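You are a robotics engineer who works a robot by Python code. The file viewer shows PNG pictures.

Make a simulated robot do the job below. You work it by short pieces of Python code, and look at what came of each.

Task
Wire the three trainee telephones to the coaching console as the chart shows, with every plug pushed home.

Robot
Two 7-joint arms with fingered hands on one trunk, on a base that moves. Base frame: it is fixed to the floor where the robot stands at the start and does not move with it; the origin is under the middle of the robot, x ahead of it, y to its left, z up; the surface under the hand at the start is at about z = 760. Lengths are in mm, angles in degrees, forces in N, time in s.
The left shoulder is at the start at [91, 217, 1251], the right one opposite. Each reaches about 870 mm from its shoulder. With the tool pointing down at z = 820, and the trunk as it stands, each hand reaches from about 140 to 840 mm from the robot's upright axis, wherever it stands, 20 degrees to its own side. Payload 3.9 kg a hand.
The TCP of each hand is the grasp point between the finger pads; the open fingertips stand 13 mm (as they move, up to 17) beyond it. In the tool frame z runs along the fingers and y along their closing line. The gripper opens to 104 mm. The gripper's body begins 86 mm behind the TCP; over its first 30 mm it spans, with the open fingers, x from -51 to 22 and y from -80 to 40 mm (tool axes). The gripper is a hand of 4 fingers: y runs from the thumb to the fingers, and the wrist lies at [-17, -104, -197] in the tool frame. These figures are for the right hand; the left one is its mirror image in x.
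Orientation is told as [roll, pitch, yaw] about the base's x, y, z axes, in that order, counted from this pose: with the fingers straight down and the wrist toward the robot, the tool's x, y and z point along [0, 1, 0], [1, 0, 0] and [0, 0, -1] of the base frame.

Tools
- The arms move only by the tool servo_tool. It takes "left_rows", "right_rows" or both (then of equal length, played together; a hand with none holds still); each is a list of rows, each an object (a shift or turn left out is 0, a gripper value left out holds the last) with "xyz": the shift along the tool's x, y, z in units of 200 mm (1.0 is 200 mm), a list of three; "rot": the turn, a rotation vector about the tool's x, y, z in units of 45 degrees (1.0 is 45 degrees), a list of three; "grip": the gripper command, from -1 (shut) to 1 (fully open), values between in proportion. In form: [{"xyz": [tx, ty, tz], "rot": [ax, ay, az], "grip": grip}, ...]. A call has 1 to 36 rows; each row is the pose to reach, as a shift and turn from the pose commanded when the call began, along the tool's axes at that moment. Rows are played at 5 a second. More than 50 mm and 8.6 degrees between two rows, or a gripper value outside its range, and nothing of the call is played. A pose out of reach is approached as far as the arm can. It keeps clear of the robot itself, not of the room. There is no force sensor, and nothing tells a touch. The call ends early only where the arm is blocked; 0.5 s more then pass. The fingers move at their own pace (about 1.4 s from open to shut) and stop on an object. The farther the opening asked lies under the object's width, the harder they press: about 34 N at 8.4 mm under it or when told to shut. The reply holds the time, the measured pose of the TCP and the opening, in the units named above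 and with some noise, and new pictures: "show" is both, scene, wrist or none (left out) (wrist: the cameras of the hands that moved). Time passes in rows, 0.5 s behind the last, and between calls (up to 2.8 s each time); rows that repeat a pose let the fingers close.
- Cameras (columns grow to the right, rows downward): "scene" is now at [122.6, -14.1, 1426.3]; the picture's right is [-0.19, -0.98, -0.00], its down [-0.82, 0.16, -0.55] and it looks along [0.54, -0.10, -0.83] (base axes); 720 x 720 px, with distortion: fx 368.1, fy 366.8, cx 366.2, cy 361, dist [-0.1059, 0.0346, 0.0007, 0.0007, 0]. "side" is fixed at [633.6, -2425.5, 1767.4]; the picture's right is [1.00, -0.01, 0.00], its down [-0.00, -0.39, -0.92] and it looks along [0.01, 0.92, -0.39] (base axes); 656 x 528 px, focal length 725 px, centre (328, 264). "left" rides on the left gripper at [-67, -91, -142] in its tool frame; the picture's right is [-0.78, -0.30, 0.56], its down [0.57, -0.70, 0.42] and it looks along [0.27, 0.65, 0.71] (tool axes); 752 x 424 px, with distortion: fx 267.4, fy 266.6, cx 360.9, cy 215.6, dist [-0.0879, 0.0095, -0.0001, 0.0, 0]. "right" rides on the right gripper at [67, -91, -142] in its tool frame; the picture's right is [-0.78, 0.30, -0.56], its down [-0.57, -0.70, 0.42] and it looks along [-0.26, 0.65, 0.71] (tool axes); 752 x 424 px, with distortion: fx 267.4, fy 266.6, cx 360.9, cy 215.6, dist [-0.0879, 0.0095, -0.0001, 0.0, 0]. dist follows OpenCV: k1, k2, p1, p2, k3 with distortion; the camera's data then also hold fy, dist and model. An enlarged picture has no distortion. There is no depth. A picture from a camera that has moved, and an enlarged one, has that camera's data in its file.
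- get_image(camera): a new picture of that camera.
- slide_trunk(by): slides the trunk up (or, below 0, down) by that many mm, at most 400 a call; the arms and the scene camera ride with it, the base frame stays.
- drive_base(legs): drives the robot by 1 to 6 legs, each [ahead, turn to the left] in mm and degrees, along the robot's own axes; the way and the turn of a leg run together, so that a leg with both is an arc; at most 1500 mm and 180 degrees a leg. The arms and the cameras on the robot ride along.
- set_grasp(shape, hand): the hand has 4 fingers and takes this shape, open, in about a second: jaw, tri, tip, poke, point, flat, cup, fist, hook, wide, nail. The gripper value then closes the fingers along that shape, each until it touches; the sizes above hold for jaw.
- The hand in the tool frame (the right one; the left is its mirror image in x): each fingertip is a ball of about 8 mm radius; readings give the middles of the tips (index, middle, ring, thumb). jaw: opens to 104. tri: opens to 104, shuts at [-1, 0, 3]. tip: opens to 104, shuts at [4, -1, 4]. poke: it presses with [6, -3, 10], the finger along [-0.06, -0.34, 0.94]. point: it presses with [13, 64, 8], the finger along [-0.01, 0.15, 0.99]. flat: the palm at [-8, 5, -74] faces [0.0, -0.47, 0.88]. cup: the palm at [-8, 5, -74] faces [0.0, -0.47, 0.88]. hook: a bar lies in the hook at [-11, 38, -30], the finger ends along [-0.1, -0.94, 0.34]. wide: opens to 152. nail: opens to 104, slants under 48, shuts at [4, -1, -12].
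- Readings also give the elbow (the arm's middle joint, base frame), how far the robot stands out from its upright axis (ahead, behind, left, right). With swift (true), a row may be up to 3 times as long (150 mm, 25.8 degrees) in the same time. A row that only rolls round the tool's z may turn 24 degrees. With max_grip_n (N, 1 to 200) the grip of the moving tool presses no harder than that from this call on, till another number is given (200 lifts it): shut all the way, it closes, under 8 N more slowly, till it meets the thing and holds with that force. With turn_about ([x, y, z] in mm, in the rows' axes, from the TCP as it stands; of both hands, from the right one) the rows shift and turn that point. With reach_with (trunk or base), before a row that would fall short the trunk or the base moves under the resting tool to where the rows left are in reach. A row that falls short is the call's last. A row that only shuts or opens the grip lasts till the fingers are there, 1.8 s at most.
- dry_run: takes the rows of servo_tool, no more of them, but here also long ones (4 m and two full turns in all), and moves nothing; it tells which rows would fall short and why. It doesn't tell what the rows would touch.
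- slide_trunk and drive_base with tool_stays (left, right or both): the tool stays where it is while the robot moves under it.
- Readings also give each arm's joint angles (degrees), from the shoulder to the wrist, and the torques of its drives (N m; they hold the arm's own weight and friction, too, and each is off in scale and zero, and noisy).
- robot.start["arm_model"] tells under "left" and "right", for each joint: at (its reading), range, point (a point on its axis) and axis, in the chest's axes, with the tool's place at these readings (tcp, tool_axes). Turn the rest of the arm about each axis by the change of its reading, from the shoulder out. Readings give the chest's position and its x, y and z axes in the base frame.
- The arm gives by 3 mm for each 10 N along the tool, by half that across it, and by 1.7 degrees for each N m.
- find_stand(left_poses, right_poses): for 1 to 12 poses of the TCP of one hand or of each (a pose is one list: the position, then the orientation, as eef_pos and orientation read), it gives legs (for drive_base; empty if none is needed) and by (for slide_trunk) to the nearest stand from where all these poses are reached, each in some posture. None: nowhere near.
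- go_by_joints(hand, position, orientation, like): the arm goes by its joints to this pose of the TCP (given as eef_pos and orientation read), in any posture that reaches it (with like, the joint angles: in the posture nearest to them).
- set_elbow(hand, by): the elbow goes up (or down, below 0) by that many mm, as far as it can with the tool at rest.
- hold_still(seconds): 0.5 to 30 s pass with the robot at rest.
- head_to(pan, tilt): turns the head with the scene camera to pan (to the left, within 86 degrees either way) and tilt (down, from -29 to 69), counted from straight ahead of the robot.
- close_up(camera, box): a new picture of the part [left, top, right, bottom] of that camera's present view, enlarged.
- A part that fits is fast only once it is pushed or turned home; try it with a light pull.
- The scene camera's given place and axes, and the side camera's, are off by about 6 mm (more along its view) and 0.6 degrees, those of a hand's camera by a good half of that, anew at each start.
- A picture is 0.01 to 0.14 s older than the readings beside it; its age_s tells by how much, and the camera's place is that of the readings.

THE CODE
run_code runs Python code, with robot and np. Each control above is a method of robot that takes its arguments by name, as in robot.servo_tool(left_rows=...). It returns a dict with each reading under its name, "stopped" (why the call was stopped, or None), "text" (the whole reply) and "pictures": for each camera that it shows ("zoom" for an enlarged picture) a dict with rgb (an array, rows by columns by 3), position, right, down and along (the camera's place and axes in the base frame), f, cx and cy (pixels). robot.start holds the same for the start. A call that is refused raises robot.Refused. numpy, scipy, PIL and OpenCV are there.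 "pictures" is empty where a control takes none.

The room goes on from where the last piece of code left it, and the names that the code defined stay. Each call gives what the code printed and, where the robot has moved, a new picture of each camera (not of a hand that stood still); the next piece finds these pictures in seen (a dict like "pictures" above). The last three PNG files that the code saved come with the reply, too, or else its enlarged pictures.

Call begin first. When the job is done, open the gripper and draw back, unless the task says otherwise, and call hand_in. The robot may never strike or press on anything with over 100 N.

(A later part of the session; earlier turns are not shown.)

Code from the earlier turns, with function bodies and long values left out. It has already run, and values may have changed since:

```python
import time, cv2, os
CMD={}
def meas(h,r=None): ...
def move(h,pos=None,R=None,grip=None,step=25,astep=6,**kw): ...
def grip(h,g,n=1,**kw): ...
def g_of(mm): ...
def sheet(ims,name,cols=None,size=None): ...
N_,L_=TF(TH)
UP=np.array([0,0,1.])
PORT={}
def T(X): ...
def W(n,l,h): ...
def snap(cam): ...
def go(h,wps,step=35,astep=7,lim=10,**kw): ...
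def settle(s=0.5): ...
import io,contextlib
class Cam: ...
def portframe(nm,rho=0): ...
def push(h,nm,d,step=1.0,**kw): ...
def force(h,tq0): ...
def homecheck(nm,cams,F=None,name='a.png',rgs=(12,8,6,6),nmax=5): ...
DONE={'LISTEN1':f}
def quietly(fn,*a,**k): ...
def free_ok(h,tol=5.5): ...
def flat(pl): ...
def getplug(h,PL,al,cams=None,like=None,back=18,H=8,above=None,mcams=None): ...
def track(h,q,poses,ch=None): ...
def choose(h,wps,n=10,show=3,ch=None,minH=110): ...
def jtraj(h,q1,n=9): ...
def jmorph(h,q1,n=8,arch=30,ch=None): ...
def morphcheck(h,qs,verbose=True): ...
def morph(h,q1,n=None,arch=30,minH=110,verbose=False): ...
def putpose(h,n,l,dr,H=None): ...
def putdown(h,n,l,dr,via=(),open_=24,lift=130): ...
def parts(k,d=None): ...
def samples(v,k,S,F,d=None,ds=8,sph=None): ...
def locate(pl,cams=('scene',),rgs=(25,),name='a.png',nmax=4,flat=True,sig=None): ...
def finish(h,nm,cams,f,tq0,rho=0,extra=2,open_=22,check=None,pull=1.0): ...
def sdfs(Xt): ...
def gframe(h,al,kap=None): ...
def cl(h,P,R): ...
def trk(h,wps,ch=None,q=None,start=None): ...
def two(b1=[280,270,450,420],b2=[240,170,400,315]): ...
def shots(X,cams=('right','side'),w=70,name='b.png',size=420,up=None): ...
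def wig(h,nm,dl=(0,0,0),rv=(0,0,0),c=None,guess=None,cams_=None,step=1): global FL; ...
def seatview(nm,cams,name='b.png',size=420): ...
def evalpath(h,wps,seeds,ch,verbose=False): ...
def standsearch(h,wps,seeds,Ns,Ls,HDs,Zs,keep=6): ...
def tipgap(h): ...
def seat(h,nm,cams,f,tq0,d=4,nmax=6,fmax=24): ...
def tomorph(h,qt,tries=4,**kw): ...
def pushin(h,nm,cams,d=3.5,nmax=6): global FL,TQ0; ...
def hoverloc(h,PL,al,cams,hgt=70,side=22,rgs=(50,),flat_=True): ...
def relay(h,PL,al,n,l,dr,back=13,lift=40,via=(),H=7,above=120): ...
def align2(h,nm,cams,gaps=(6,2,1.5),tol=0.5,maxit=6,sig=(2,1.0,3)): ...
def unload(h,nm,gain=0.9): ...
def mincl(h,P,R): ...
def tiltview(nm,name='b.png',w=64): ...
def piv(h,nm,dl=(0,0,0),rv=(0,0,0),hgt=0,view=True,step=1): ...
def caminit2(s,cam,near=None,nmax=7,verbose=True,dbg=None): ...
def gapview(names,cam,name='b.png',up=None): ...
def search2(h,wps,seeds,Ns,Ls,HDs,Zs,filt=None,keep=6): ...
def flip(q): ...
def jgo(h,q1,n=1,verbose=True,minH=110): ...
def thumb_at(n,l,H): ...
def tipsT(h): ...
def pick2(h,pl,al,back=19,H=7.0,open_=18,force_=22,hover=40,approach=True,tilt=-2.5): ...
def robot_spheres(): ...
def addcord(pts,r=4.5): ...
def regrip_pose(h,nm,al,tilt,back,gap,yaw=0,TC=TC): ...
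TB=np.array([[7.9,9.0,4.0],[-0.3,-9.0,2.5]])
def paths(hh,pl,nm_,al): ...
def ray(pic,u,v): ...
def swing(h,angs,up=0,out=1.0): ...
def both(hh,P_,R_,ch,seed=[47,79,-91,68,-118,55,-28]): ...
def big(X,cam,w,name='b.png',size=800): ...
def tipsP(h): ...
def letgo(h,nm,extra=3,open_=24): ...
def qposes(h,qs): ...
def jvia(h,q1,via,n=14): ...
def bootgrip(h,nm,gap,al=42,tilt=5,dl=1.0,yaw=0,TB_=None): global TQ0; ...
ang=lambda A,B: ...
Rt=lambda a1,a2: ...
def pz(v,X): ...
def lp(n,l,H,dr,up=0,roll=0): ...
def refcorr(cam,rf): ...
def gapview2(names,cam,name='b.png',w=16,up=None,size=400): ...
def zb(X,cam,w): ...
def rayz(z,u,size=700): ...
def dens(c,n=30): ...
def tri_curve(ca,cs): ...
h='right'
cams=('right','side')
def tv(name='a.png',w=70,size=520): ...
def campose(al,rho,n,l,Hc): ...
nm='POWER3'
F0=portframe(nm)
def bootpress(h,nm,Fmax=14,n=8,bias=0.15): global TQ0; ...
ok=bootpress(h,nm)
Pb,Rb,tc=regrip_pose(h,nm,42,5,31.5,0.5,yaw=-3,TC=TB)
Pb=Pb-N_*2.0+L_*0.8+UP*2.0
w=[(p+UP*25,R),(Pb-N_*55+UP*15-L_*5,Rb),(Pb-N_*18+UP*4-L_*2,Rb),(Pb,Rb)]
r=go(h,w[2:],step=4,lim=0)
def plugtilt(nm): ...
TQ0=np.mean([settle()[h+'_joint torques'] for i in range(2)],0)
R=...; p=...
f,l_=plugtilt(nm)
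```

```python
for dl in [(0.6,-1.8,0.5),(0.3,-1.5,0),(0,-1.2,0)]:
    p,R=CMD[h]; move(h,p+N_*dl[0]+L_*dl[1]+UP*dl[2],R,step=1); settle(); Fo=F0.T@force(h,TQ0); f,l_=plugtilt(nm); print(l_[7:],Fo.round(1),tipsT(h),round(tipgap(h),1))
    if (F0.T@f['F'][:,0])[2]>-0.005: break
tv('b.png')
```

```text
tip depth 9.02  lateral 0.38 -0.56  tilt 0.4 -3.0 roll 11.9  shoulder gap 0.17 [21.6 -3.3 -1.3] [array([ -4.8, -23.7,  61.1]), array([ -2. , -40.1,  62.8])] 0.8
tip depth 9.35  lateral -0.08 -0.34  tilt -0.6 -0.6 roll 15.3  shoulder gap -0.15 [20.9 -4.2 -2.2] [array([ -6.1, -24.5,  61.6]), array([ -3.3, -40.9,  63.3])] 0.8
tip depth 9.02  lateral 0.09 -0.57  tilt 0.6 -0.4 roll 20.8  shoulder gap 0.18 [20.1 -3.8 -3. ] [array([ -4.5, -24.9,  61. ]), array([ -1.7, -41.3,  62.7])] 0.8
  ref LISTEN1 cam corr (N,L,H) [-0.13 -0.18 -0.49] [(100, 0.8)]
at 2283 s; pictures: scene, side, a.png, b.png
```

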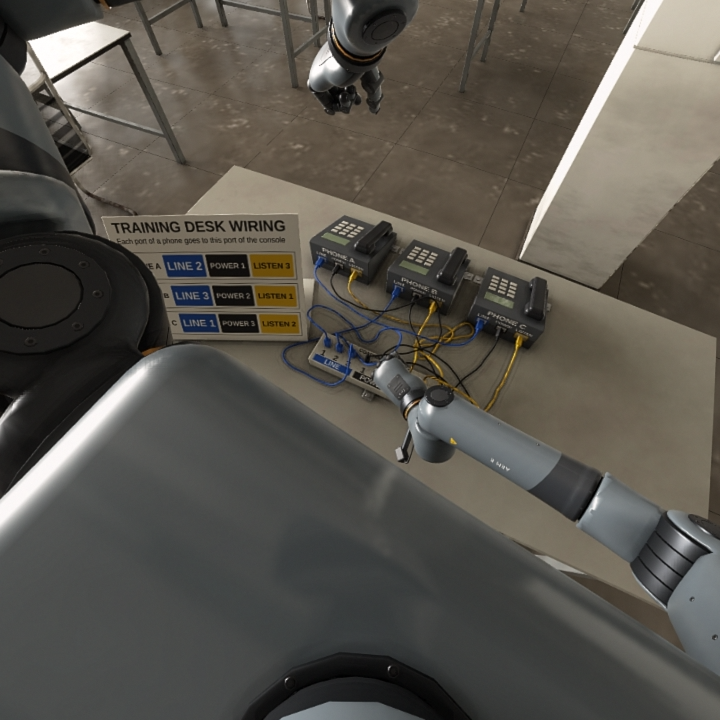

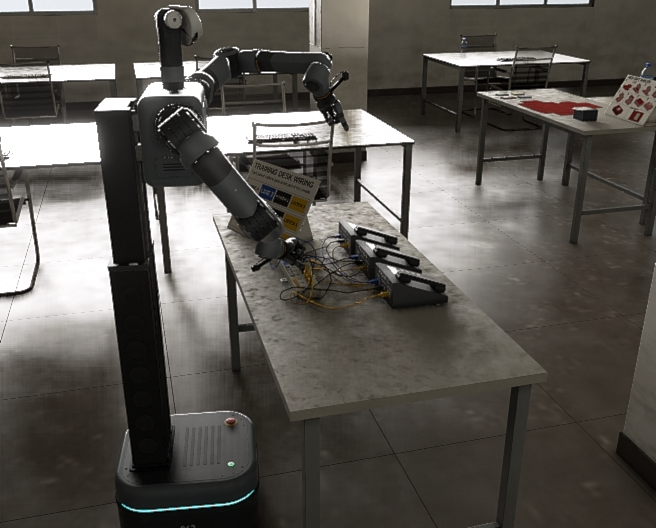

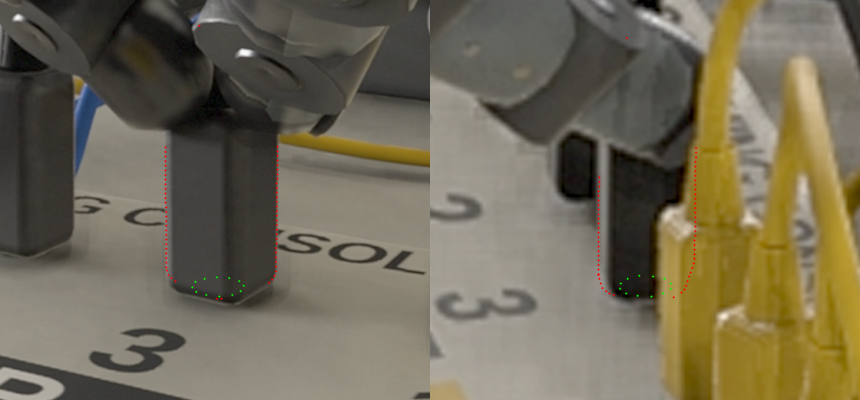

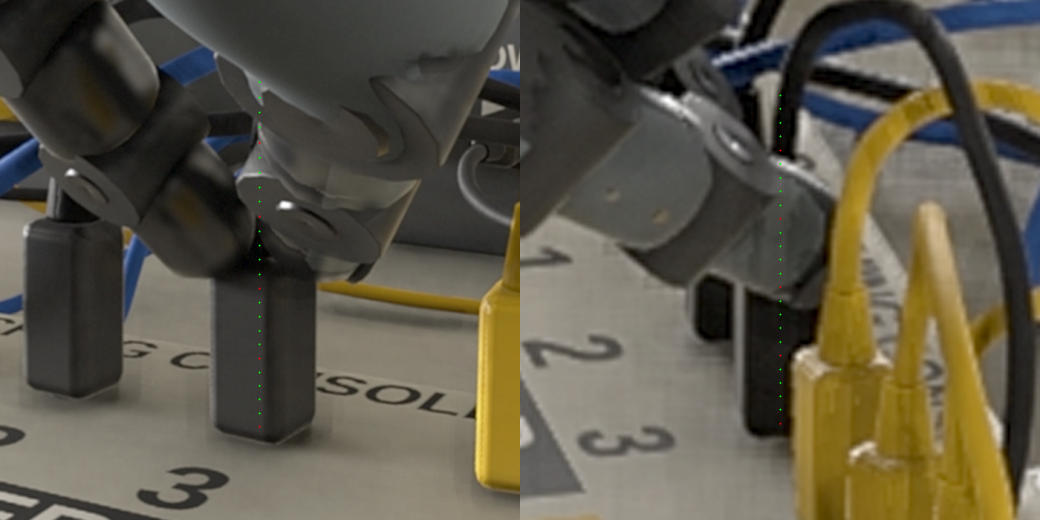

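```python
for k_ in range(3):
    p,R=CMD[h]; move(h,p+UP*3.7+L_*1.6+N_*0.4,R,step=1.5); settle(); Fo=F0.T@force(h,TQ0); f,l_=plugtilt(nm); print(l_[7:],Fo.round(1),tipsT(h))
grip(h,g_of(13),3)
p,R=CMD[h]; r=move(h,p-N_*15+UP*3-L_*2,R,step=3); r=move(h,p-N_*55+UP*12-L_*6,R,step=6)
r=go(h,[campose(72,0,-95,-20,55),campose(72,0,-95,-20,35.5)],step=15,astep=5); assert r is not None
settle(); print(T(snap('right')['position']).round(1))
gapview2(['POWER1','POWER2','POWER3'],'right','a.png',w=24)
```

```text
tip depth 9.49  lateral 0.20 -0.40  tilt -0.1 0.6 roll 14.9  shoulder gap -0.29 [16.4 -5.7 -0.1] [array([ -4.4, -24.8,  61.2]), array([ -1.6, -41.3,  63. ])]
tip depth 9.45  lateral 0.45 -0.52  tilt 1.4 0.1 roll 16.1  shoulder gap -0.26 [ 9.4 -5.1 -0.3] [array([ -4. , -24.5,  62. ]), array([ -1.9, -41.9,  63.7])]
tip depth 8.96  lateral 0.47 -0.41  tilt 1.8 0.6 roll 11.3  shoulder gap 0.24 [ 2.3 -2.6 -1.4] [array([ -4.2, -25.4,  63.2]), array([ -2. , -41.7,  65.1])]
[-259.9  -89.4   35.4]
at 2294 s; pictures: scene, right, side, a.png
```

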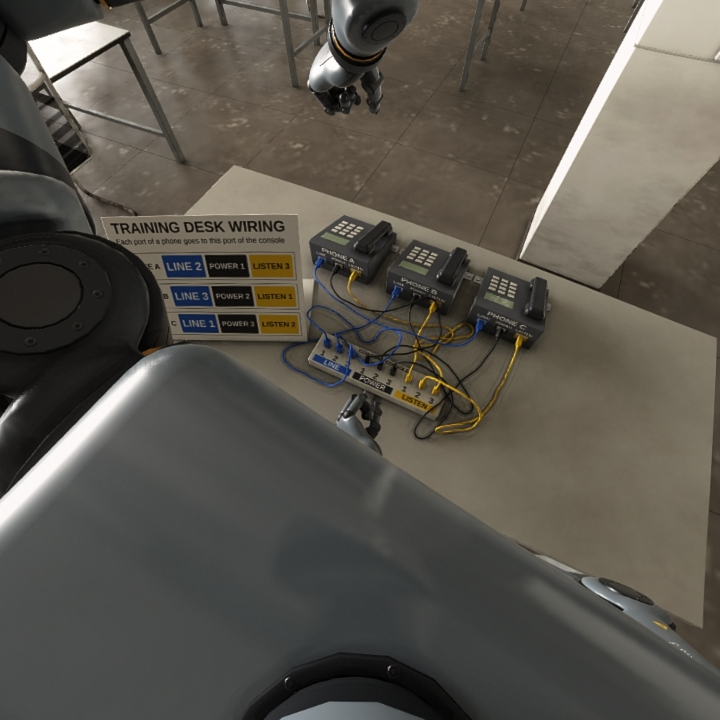

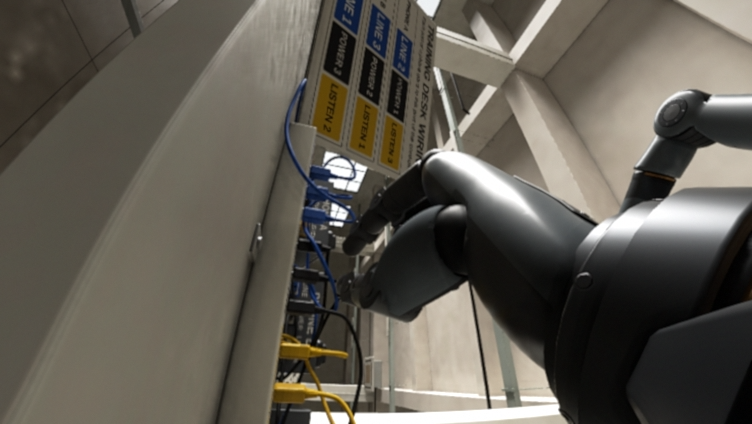

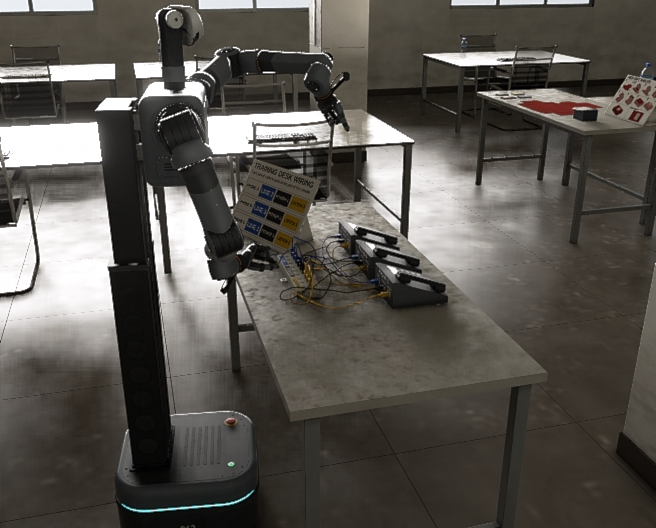

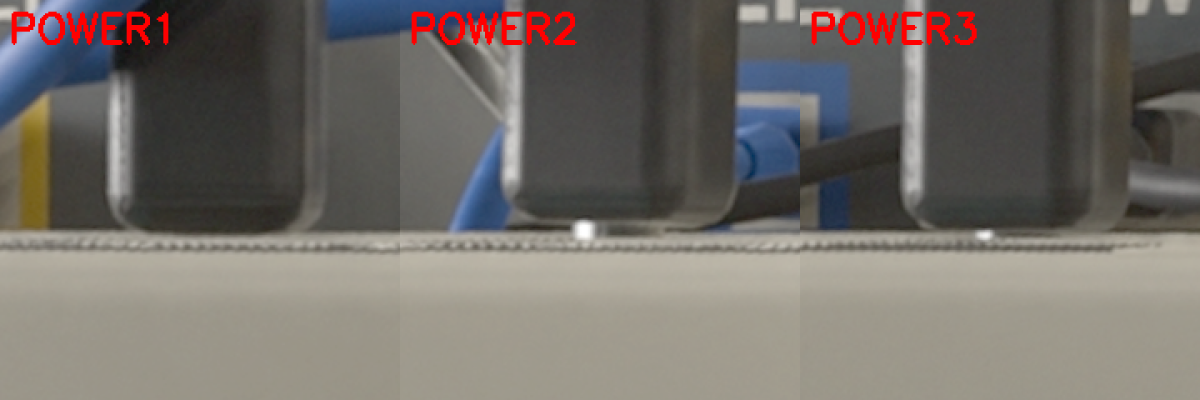

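```python
nm='POWER2'; F0=portframe(nm)
Pb,Rb,tc=regrip_pose(h,nm,42,5,31.5,0.7,yaw=-3,TC=TB); Pb=Pb-N_*1.5+L_*0.5+UP*2.0
print(cl(h,Pb,Rb))
p,R=CMD[h]
w=[(p+UP*30,R),(Pb-N_*55+UP*40-L_*3,Rb),(Pb-N_*20+UP*20,Rb),(Pb,Rb)]
trk(h,w)
r=go(h,w[:2],step=15,astep=5); assert r is not None
r=go(h,w[2:],step=4,lim=-3); assert r is not None
settle(); print(tipsT(h),np.linalg.norm(meas(h)[0]-CMD[h][0]))
f,l_=plugtilt(nm); print(l_); tv('b.png')
```

```text
{'console': 31, 'plugs': 3}
[-95. -20. 106.] q [  20.   16.  -97.   93.  101.   56. -139.] m 33 clr 108 body 62 other 311
[-56.  -4. 111.] q [  33.   20.  -85.   99.  153.   37. -150.] m 11 clr 123 body 59 other 297
[-21.  -1.  91.] q [  35.   17.  -83.   90.  153.   32. -148.] m 11 clr 157 body 101 other 310
[-1. -1. 71.] q [  35.   14.  -82.   83.  150.   27. -146.] m 14 clr 131 body 90 other 310
[array([ 1.1, 15.5, 64.6]), array([ -0.1, -14.4,  62.5])] 3.1785360792428707
POWER2 tip depth 8.67  lateral -0.19 0.41  tilt 0.3 2.2 roll 14.6  shoulder gap 0.52
  ref LISTEN1 cam corr (N,L,H) [ 0.41 -0.01  1.06] [(83, 0.7)]
at 2302 s; pictures: scene, right, side, a.png, b.png
```

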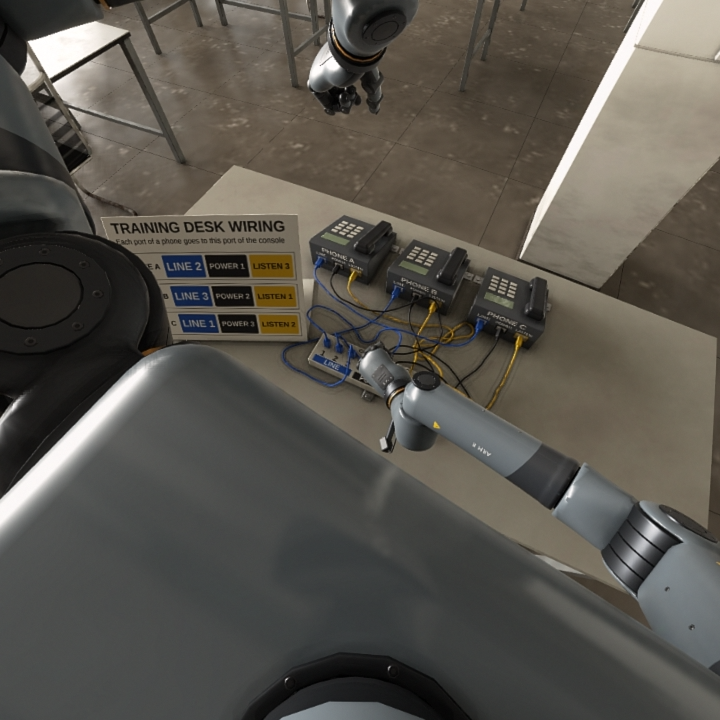

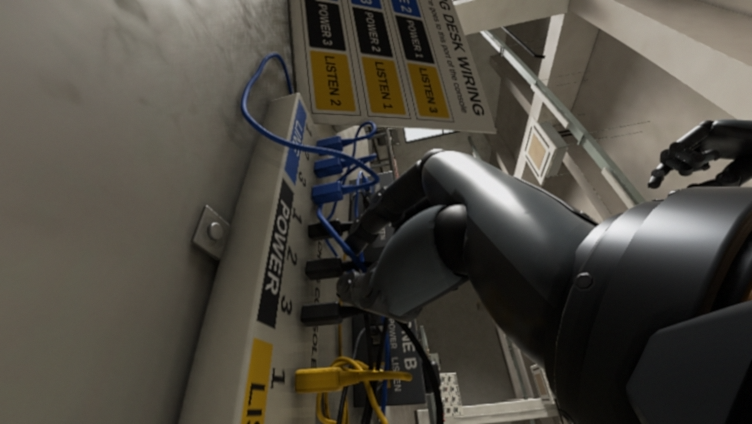

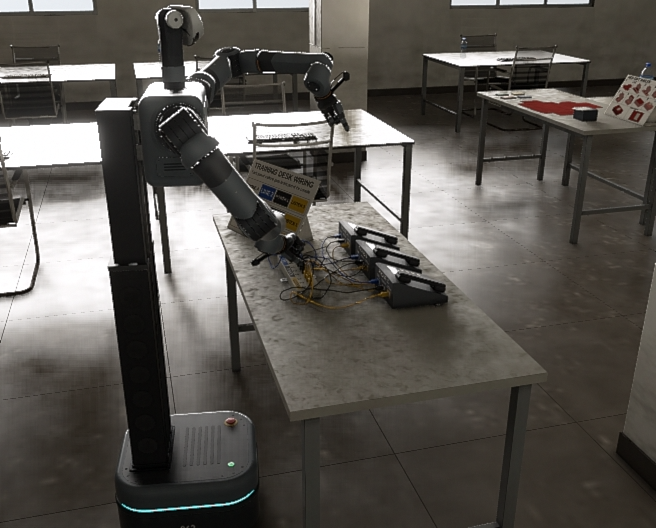

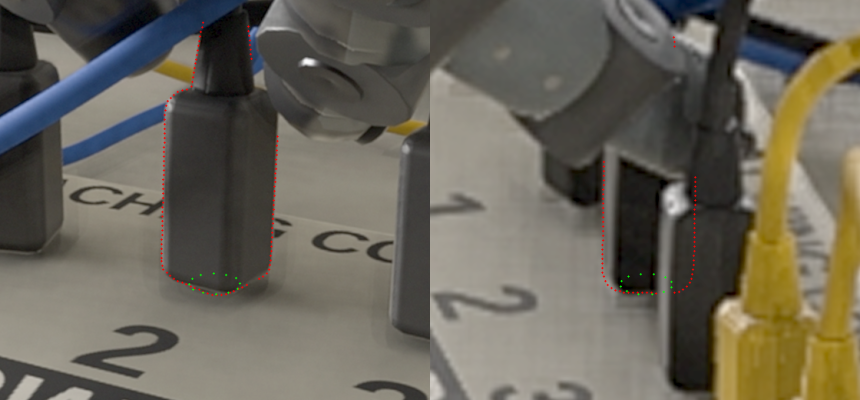

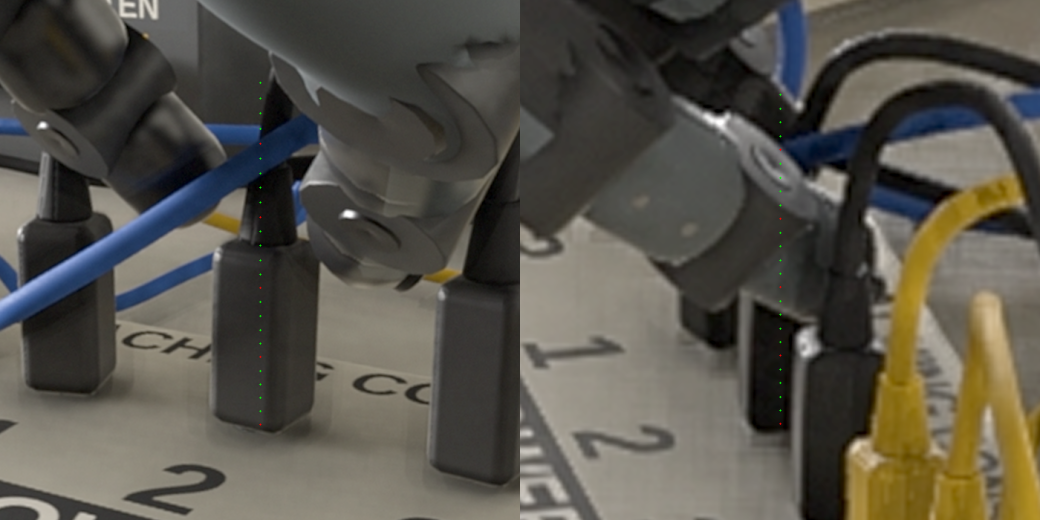

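```python
p,R=CMD[h]; move(h,p+UP*0.8-N_*0.4,R,step=1.5)
TQ0=np.mean([settle()[h+'_joint torques'] for i in range(2)],0); Pstart=CMD[h][0].copy()
grip(h,-1,3,max_grip_n=10); settle(); print('closed',tipsT(h),round(tipgap(h),1),(F0.T@force(h,TQ0)).round(1))
for i in range(8):
    f,l_=plugtilt(nm); a_=F0.T@f['F'][:,0]; lat=np.clip(a_[1:]*30*0.6,-1.0,1.0)+np.array([0,-0.5])*(i>0)
    p,R=CMD[h]; move(h,p-UP*2+F0[:,1:]@lat,R,step=1); settle(); Fo=F0.T@force(h,TQ0); t=tipsT(h); print(l_[7:],'| lat',lat.round(1),Fo.round(1),t,round(tipgap(h),1))
    if Fo[0]>18 or tipgap(h)>7 or np.linalg.norm(((t[0]+t[1])/2-T(PORT[nm]))[:2])>5: break
f,l_=plugtilt(nm); print(l_); tv('b.png')
```

```text
closed [array([-0.8,  7.6, 65.8]), array([-0.4, -9.5, 67.5])] 1.2 [ 2.2 -0.8 -0.8]
tip depth 8.57  lateral -0.46 0.37  tilt -0.5 3.1 roll 7.2  shoulder gap 0.62 | lat [-0.1  1. ] [ 3.5  0.8 -1.4] [array([-1.2,  8.5, 64.3]), array([ 1. , -8.4, 66.1])] 1.2
tip depth 8.34  lateral -0.11 -0.08  tilt 0.3 2.2 roll 13.3  shoulder gap 0.85 | lat [0.1 0.2] [ 7.  -1.2  0.4] [array([-1.3,  8.4, 63.9]), array([ 0.9, -8.5, 65.7])] 1.2
tip depth 8.35  lateral -0.17 -0.07  tilt 0.1 2.2 roll 12.1  shoulder gap 0.84 | lat [0.  0.2] [ 9.3 -1.6  0.7] [array([-1.3,  8.9, 64.2]), array([ 0.7, -7.9, 66.7])] 1.0
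tip depth 8.03  lateral -0.62 -0.63  tilt -1.7 1.5 roll 38.4  shoulder gap 1.17 | lat [-0.5 -0. ] [12.6 -2.2  1.2] [array([-1.5, 10.3, 63.5]), array([ 0.6, -6.5, 65.9])] 1.0
tip depth 9.13  lateral -0.86 0.18  tilt -1.3 0.1 roll 1.4  shoulder gap 0.07 | lat [-0.4 -0.5] [15.3 -3.4  1.4] [array([-1.6, 10.7, 63. ]), array([ 0.5, -6. , 65.4])] 1.0
tip depth 9.23  lateral -1.24 -0.16  tilt -2.0 -0.3 roll -0.0  shoulder gap -0.03 | lat [-0.6 -0.6] [18.3 -4.   0.6] [array([-2. ,  9.6, 63. ]), array([ 0.1, -7.1, 65.4])] 1.0
POWER2 tip depth 9.39  lateral -1.34 -0.33  tilt -2.2 -0.9 roll -0.5  shoulder gap -0.19
  ref LISTEN1 cam corr (N,L,H) [ 0.26 -0.62  0.61] [(82, 1.0)]
at 2314 s; pictures: scene, right, side, a.png, b.png
```

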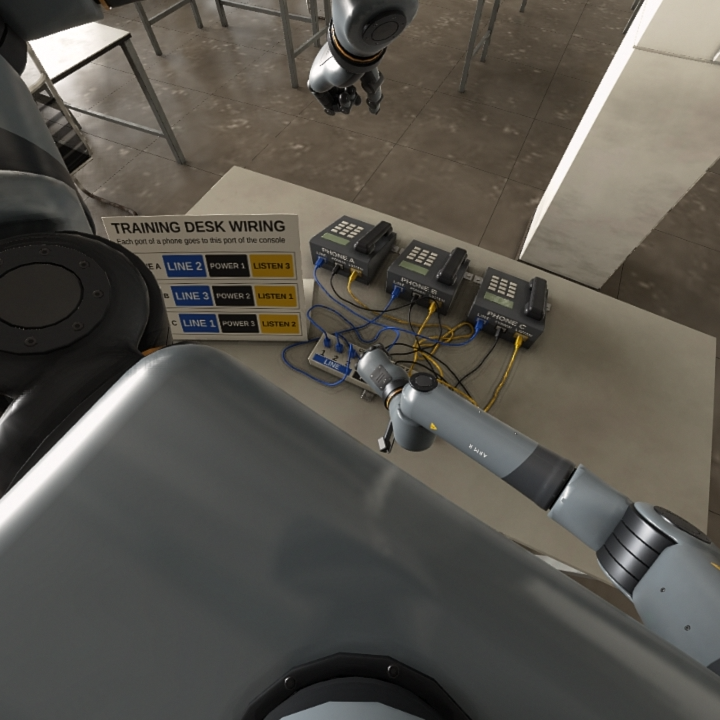

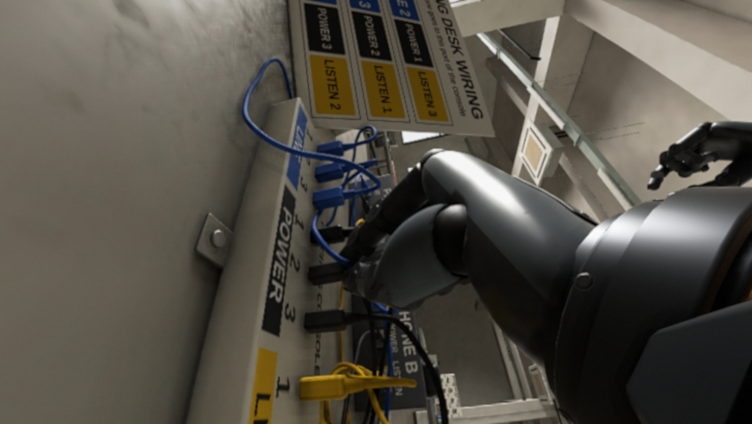

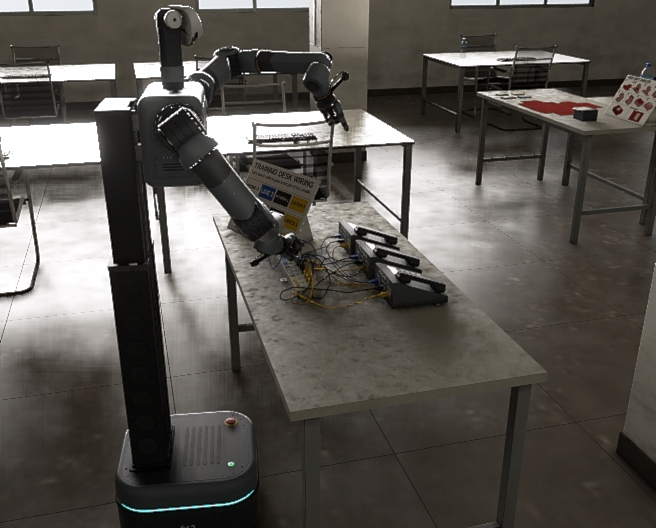

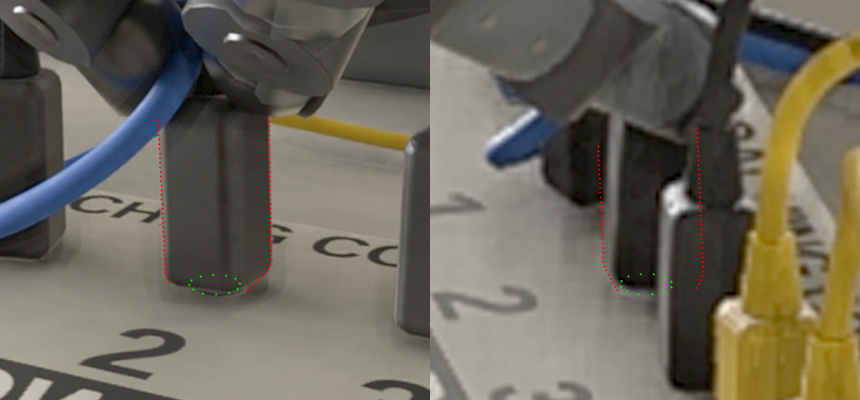

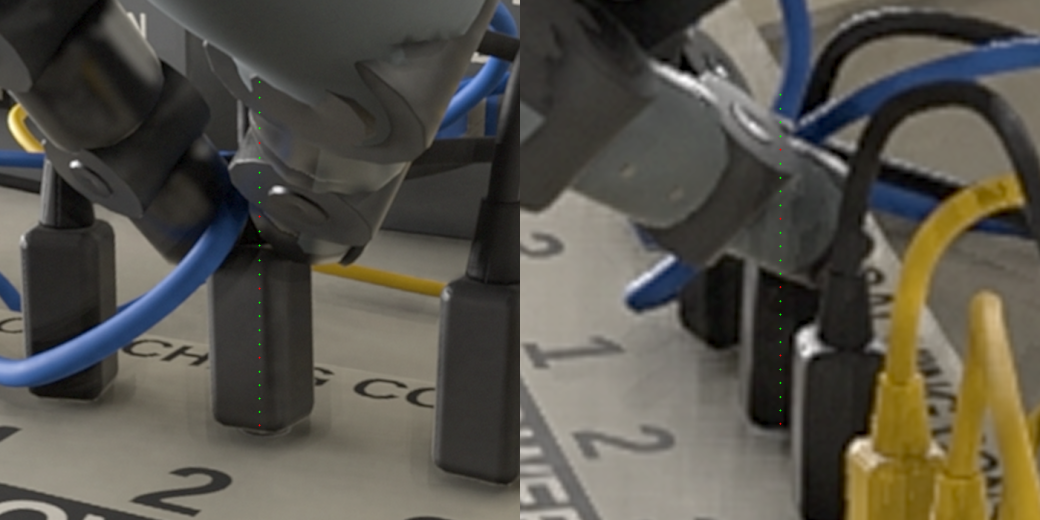

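```python
ims=[]
for dl in [(-1.2,-0.8,0),(-1.2,-0.8,-0.5),(-1.0,-0.6,-0.5)]:
    p,R=CMD[h]; move(h,p+N_*dl[0]+L_*dl[1]+UP*dl[2],R,step=1); settle(); Fo=F0.T@force(h,TQ0); print(Fo.round(1),tipsT(h),round(tipgap(h),1))
    for c_ in cams:
        v=Cam(c_,PORT[nm],3,verbose=False).view(PORT[nm]+UP*12,UP,30,40); im=(255*(v['rgb']/255.)**0.6).astype(np.uint8).copy()
        for t in np.arange(0,30,2.0):
            u=pz(v,PORT[nm]+UP*t); cv2.circle(im,(int(round(u[0])),int(round(u[1]))),1,(0,255,0) if t%10 else (255,0,0),-1)
        ims.append(im)
    if tipgap(h)>7: break
sheet(ims[0::2],'a.png',size=520); sheet(ims[1::2],'b.png',size=520)
```

```text
[18.  -2.5 -0.6] [array([-2.3,  9.9, 62.9]), array([ 0.5, -5.9, 64.9])] 0.2
  ref LISTEN1 cam corr (N,L,H) [ 0.24 -0.55  0.56] [(84, 0.8)]
[18.4 -3.1 -0.4] [array([-3.8, 10.6, 62.1]), array([-1.2, -5.7, 64. ])] 0.7
  ref LISTEN1 cam corr (N,L,H) [ 0.42 -0.64  1.06] [(84, 0.7)]
[17.5 -1.9 -2.3] [array([-3.6,  9.6, 61.5]), array([-0.9, -6.7, 63.4])] 0.7
  ref LISTEN1 cam corr (N,L,H) [ 0.34 -1.25  0.75] [(84, 0.8)]
at 2317 s; pictures: scene, side, a.png, b.png
```

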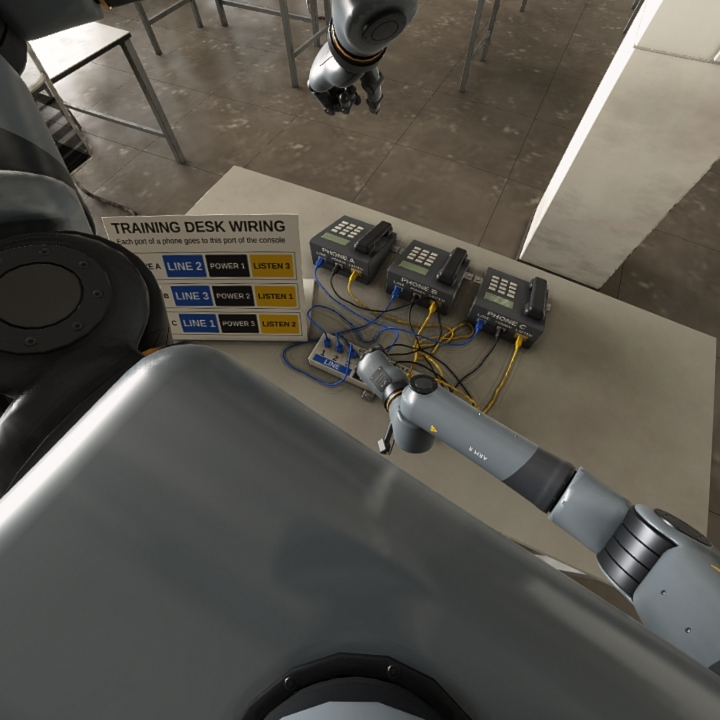

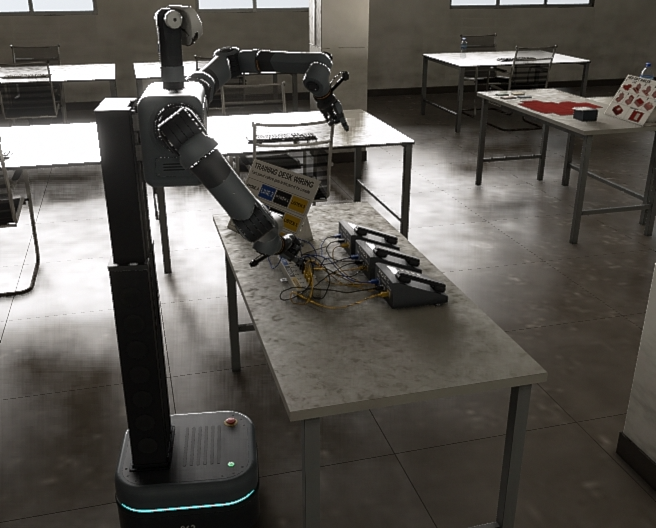

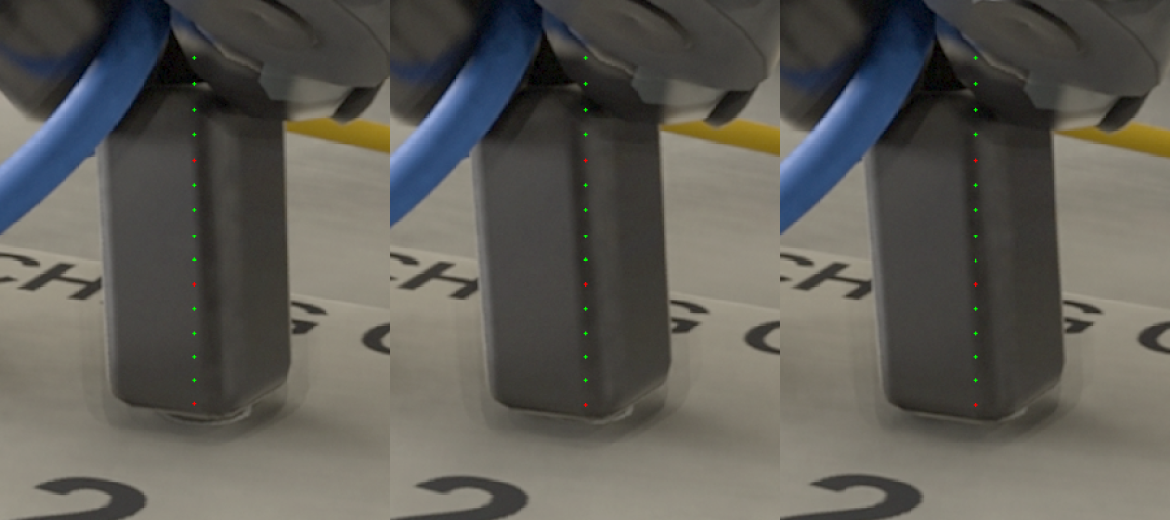

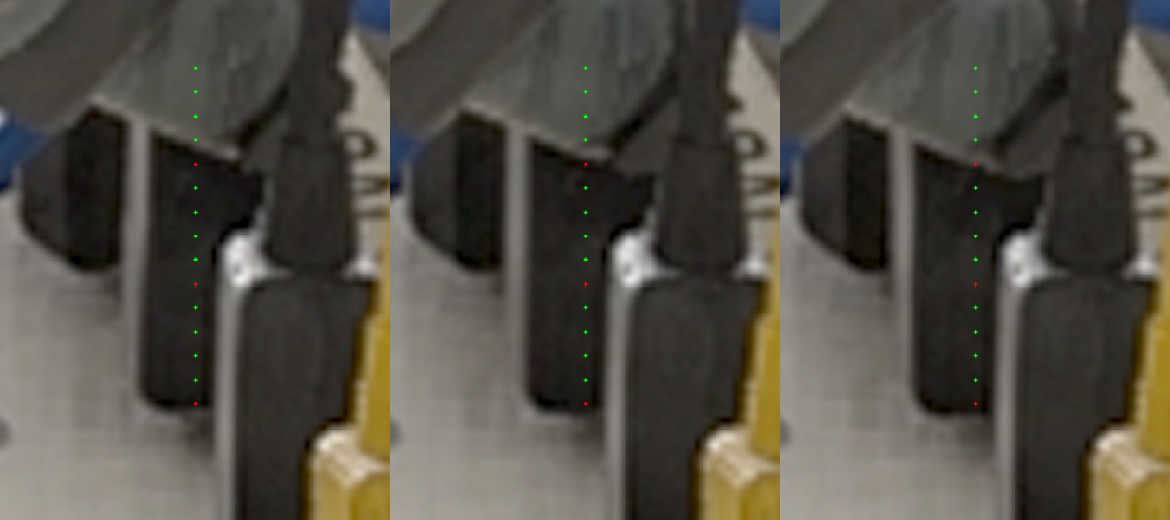

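```python
def duo():
    out=[]
    for c_ in cams:
        with contextlib.redirect_stdout(io.StringIO()): v=Cam(c_,PORT[nm],3,verbose=False).view(PORT[nm]+UP*12,UP,30,40)
        im=(255*(v['rgb']/255.)**0.6).astype(np.uint8).copy()
        for t in np.arange(0,30,2.0):
            u=pz(v,PORT[nm]+UP*t); cv2.circle(im,(int(round(u[0])),int(round(u[1]))),1,(0,255,0) if t%10 else (255,0,0),-1)
        out.append(im)
    return out
ims=[]
for dl in [(0,-1.3,-0.6),(0,-1.2,-0.6)]:
    p,R=CMD[h]; move(h,p+N_*dl[0]+L_*dl[1]+UP*dl[2],R,step=1); settle(); Fo=F0.T@force(h,TQ0); print(Fo.round(1),tipsT(h),round(tipgap(h),1)); ims+=duo()
sheet(ims[0::2]+ims[1::2],'a.png',size=460); print((np.stack([N_,L_,UP])@(CMD[h][0]-Pstart)).round(1))
```

```text
[18.5 -1.2 -3.6] [array([-4.2,  9.3, 62.5]), array([-1.5, -7.1, 64.4])] 0.7
[19.4 -2.  -3.4] [array([-4.9,  8.4, 62. ]), array([-2.2, -7.9, 63.9])] 0.7
[ -1.8  -4.4 -14.2]
at 2319 s; pictures: scene, side, a.png
```

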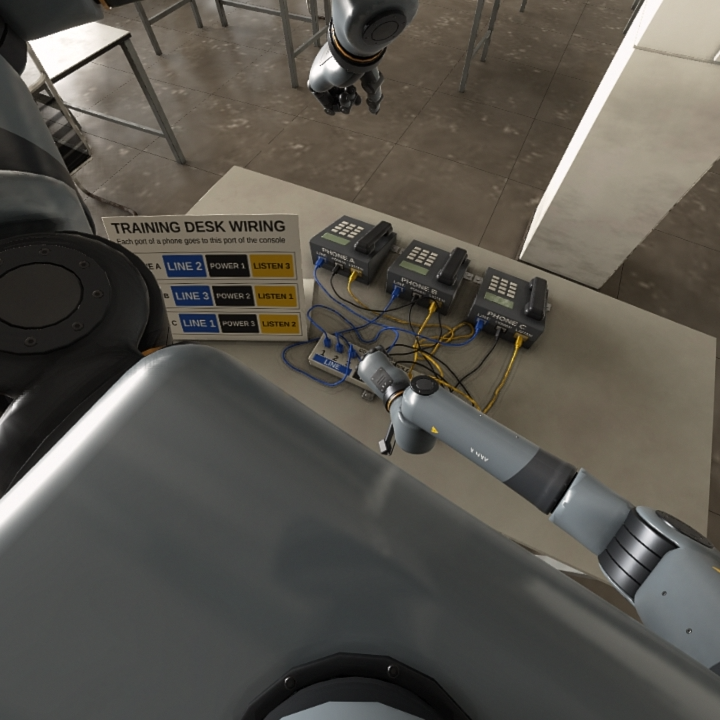

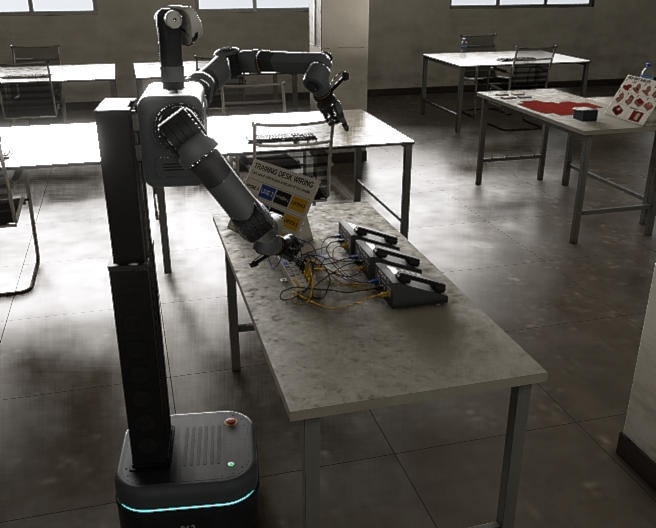

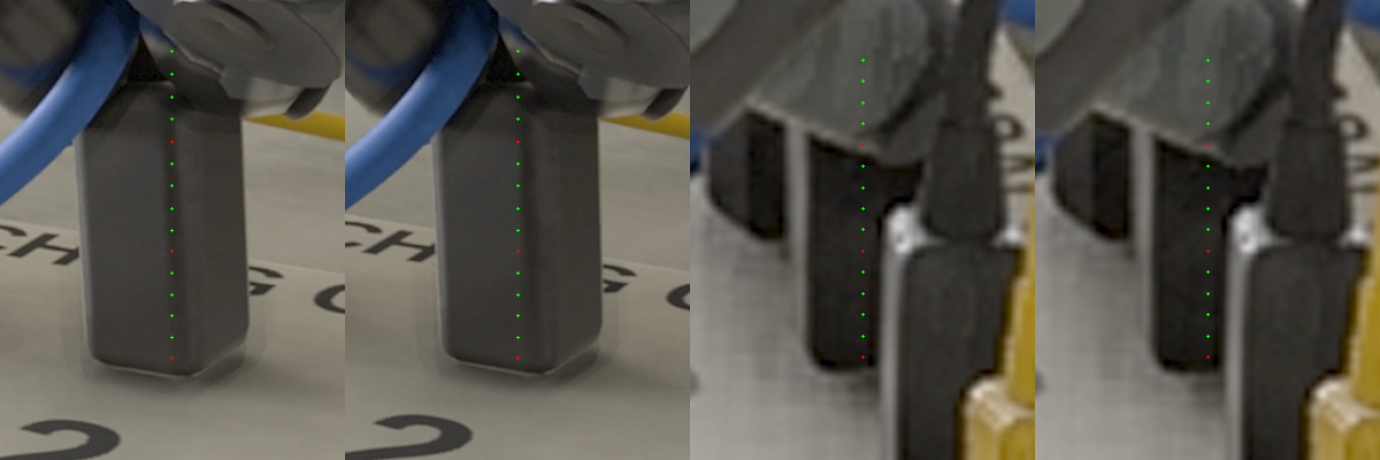

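```python
p0_,R=CMD[h]; tgt=Pstart-UP*3.5-N_*0.8+L_*0.3
for t in (0.35,0.7,1.0):
    move(h,p0_+(tgt-p0_)*t,R,step=1.5)
settle(); print((F0.T@force(h,TQ0)).round(1))
grip(h,g_of(13),3)
p,R=CMD[h]; r=move(h,p-N_*8+UP*10,R,step=2.5); settle(); tv('a.png',w=90)
```

```text
[ 3.6 -3.2  0.8]
  ref LISTEN1 cam corr (N,L,H) [-0.14 -0.49 -0.4 ] [(89, 0.8)]
at 2326 s; pictures: scene, right, side, a.png
```

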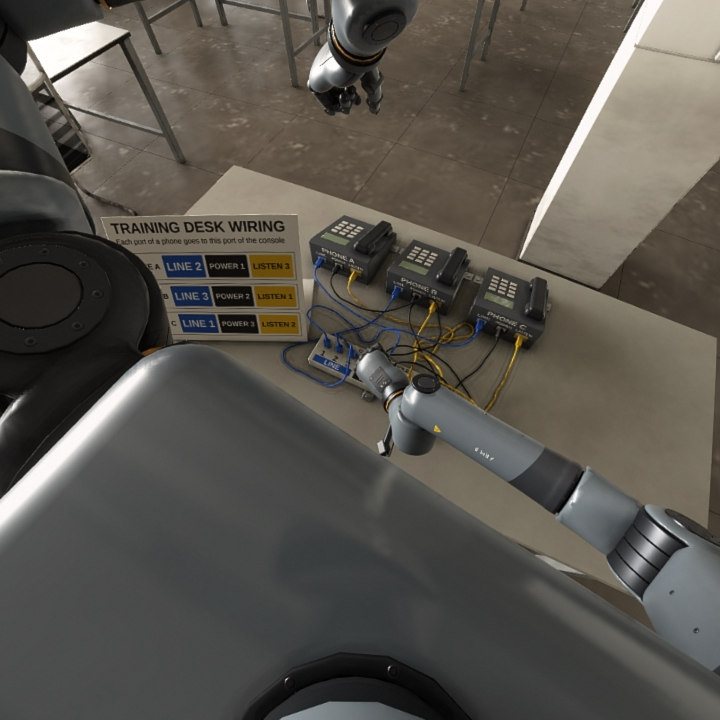

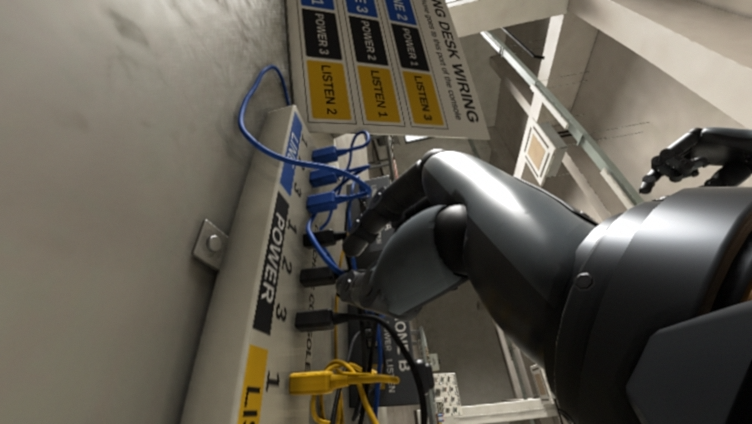

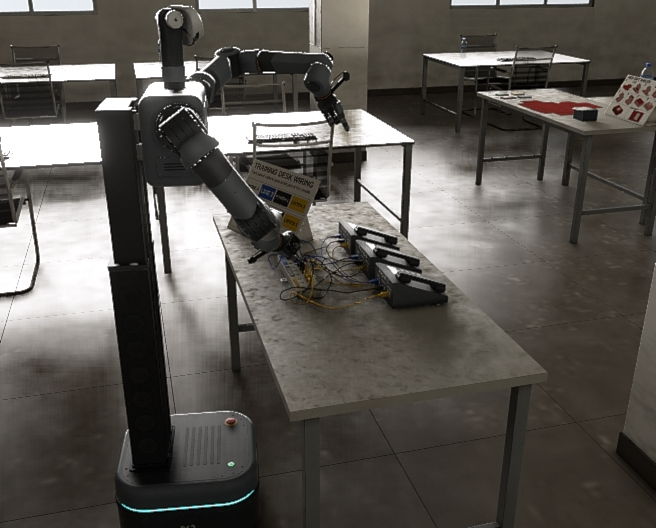

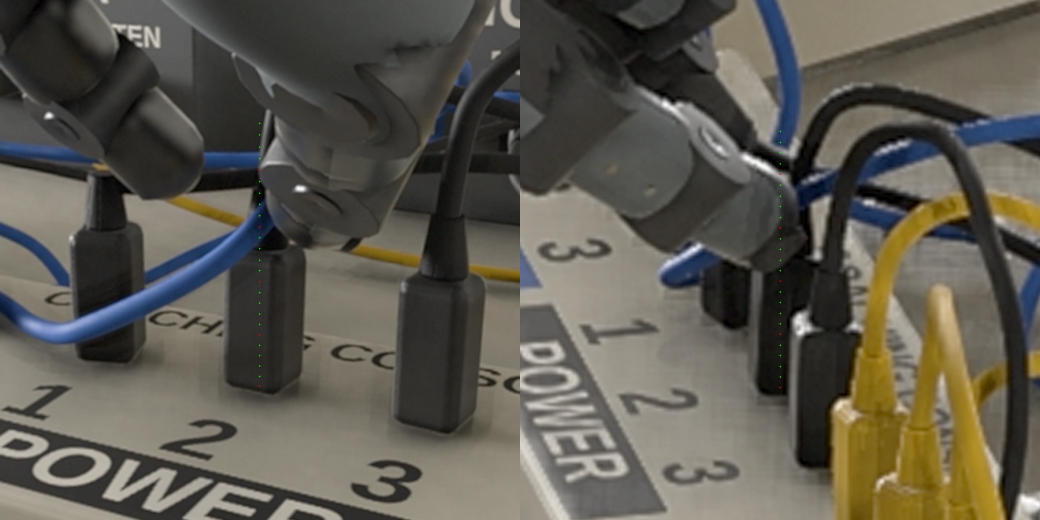

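```python
p,R=CMD[h]; r=move(h,p-N_*20+UP*12,R,step=3); r=move(h,p-N_*50+UP*22-L_*5,R,step=6)
r=go(h,[campose(72,0,-95,-10,60),campose(72,0,-95,-10,35.5)],step=15,astep=5); assert r is not None
settle(); print(T(snap('right')['position']).round(1))
gapview2(['POWER1','POWER2','POWER3'],'right','a.png',w=24)
gapview2(['LINE1','LINE2','LINE3','LISTEN1'],'right','b.png',w=26,size=340)
```

```text
[-261.7  -78.3   35.6]
at 2332 s; pictures: scene, right, side, a.png, b.png
```

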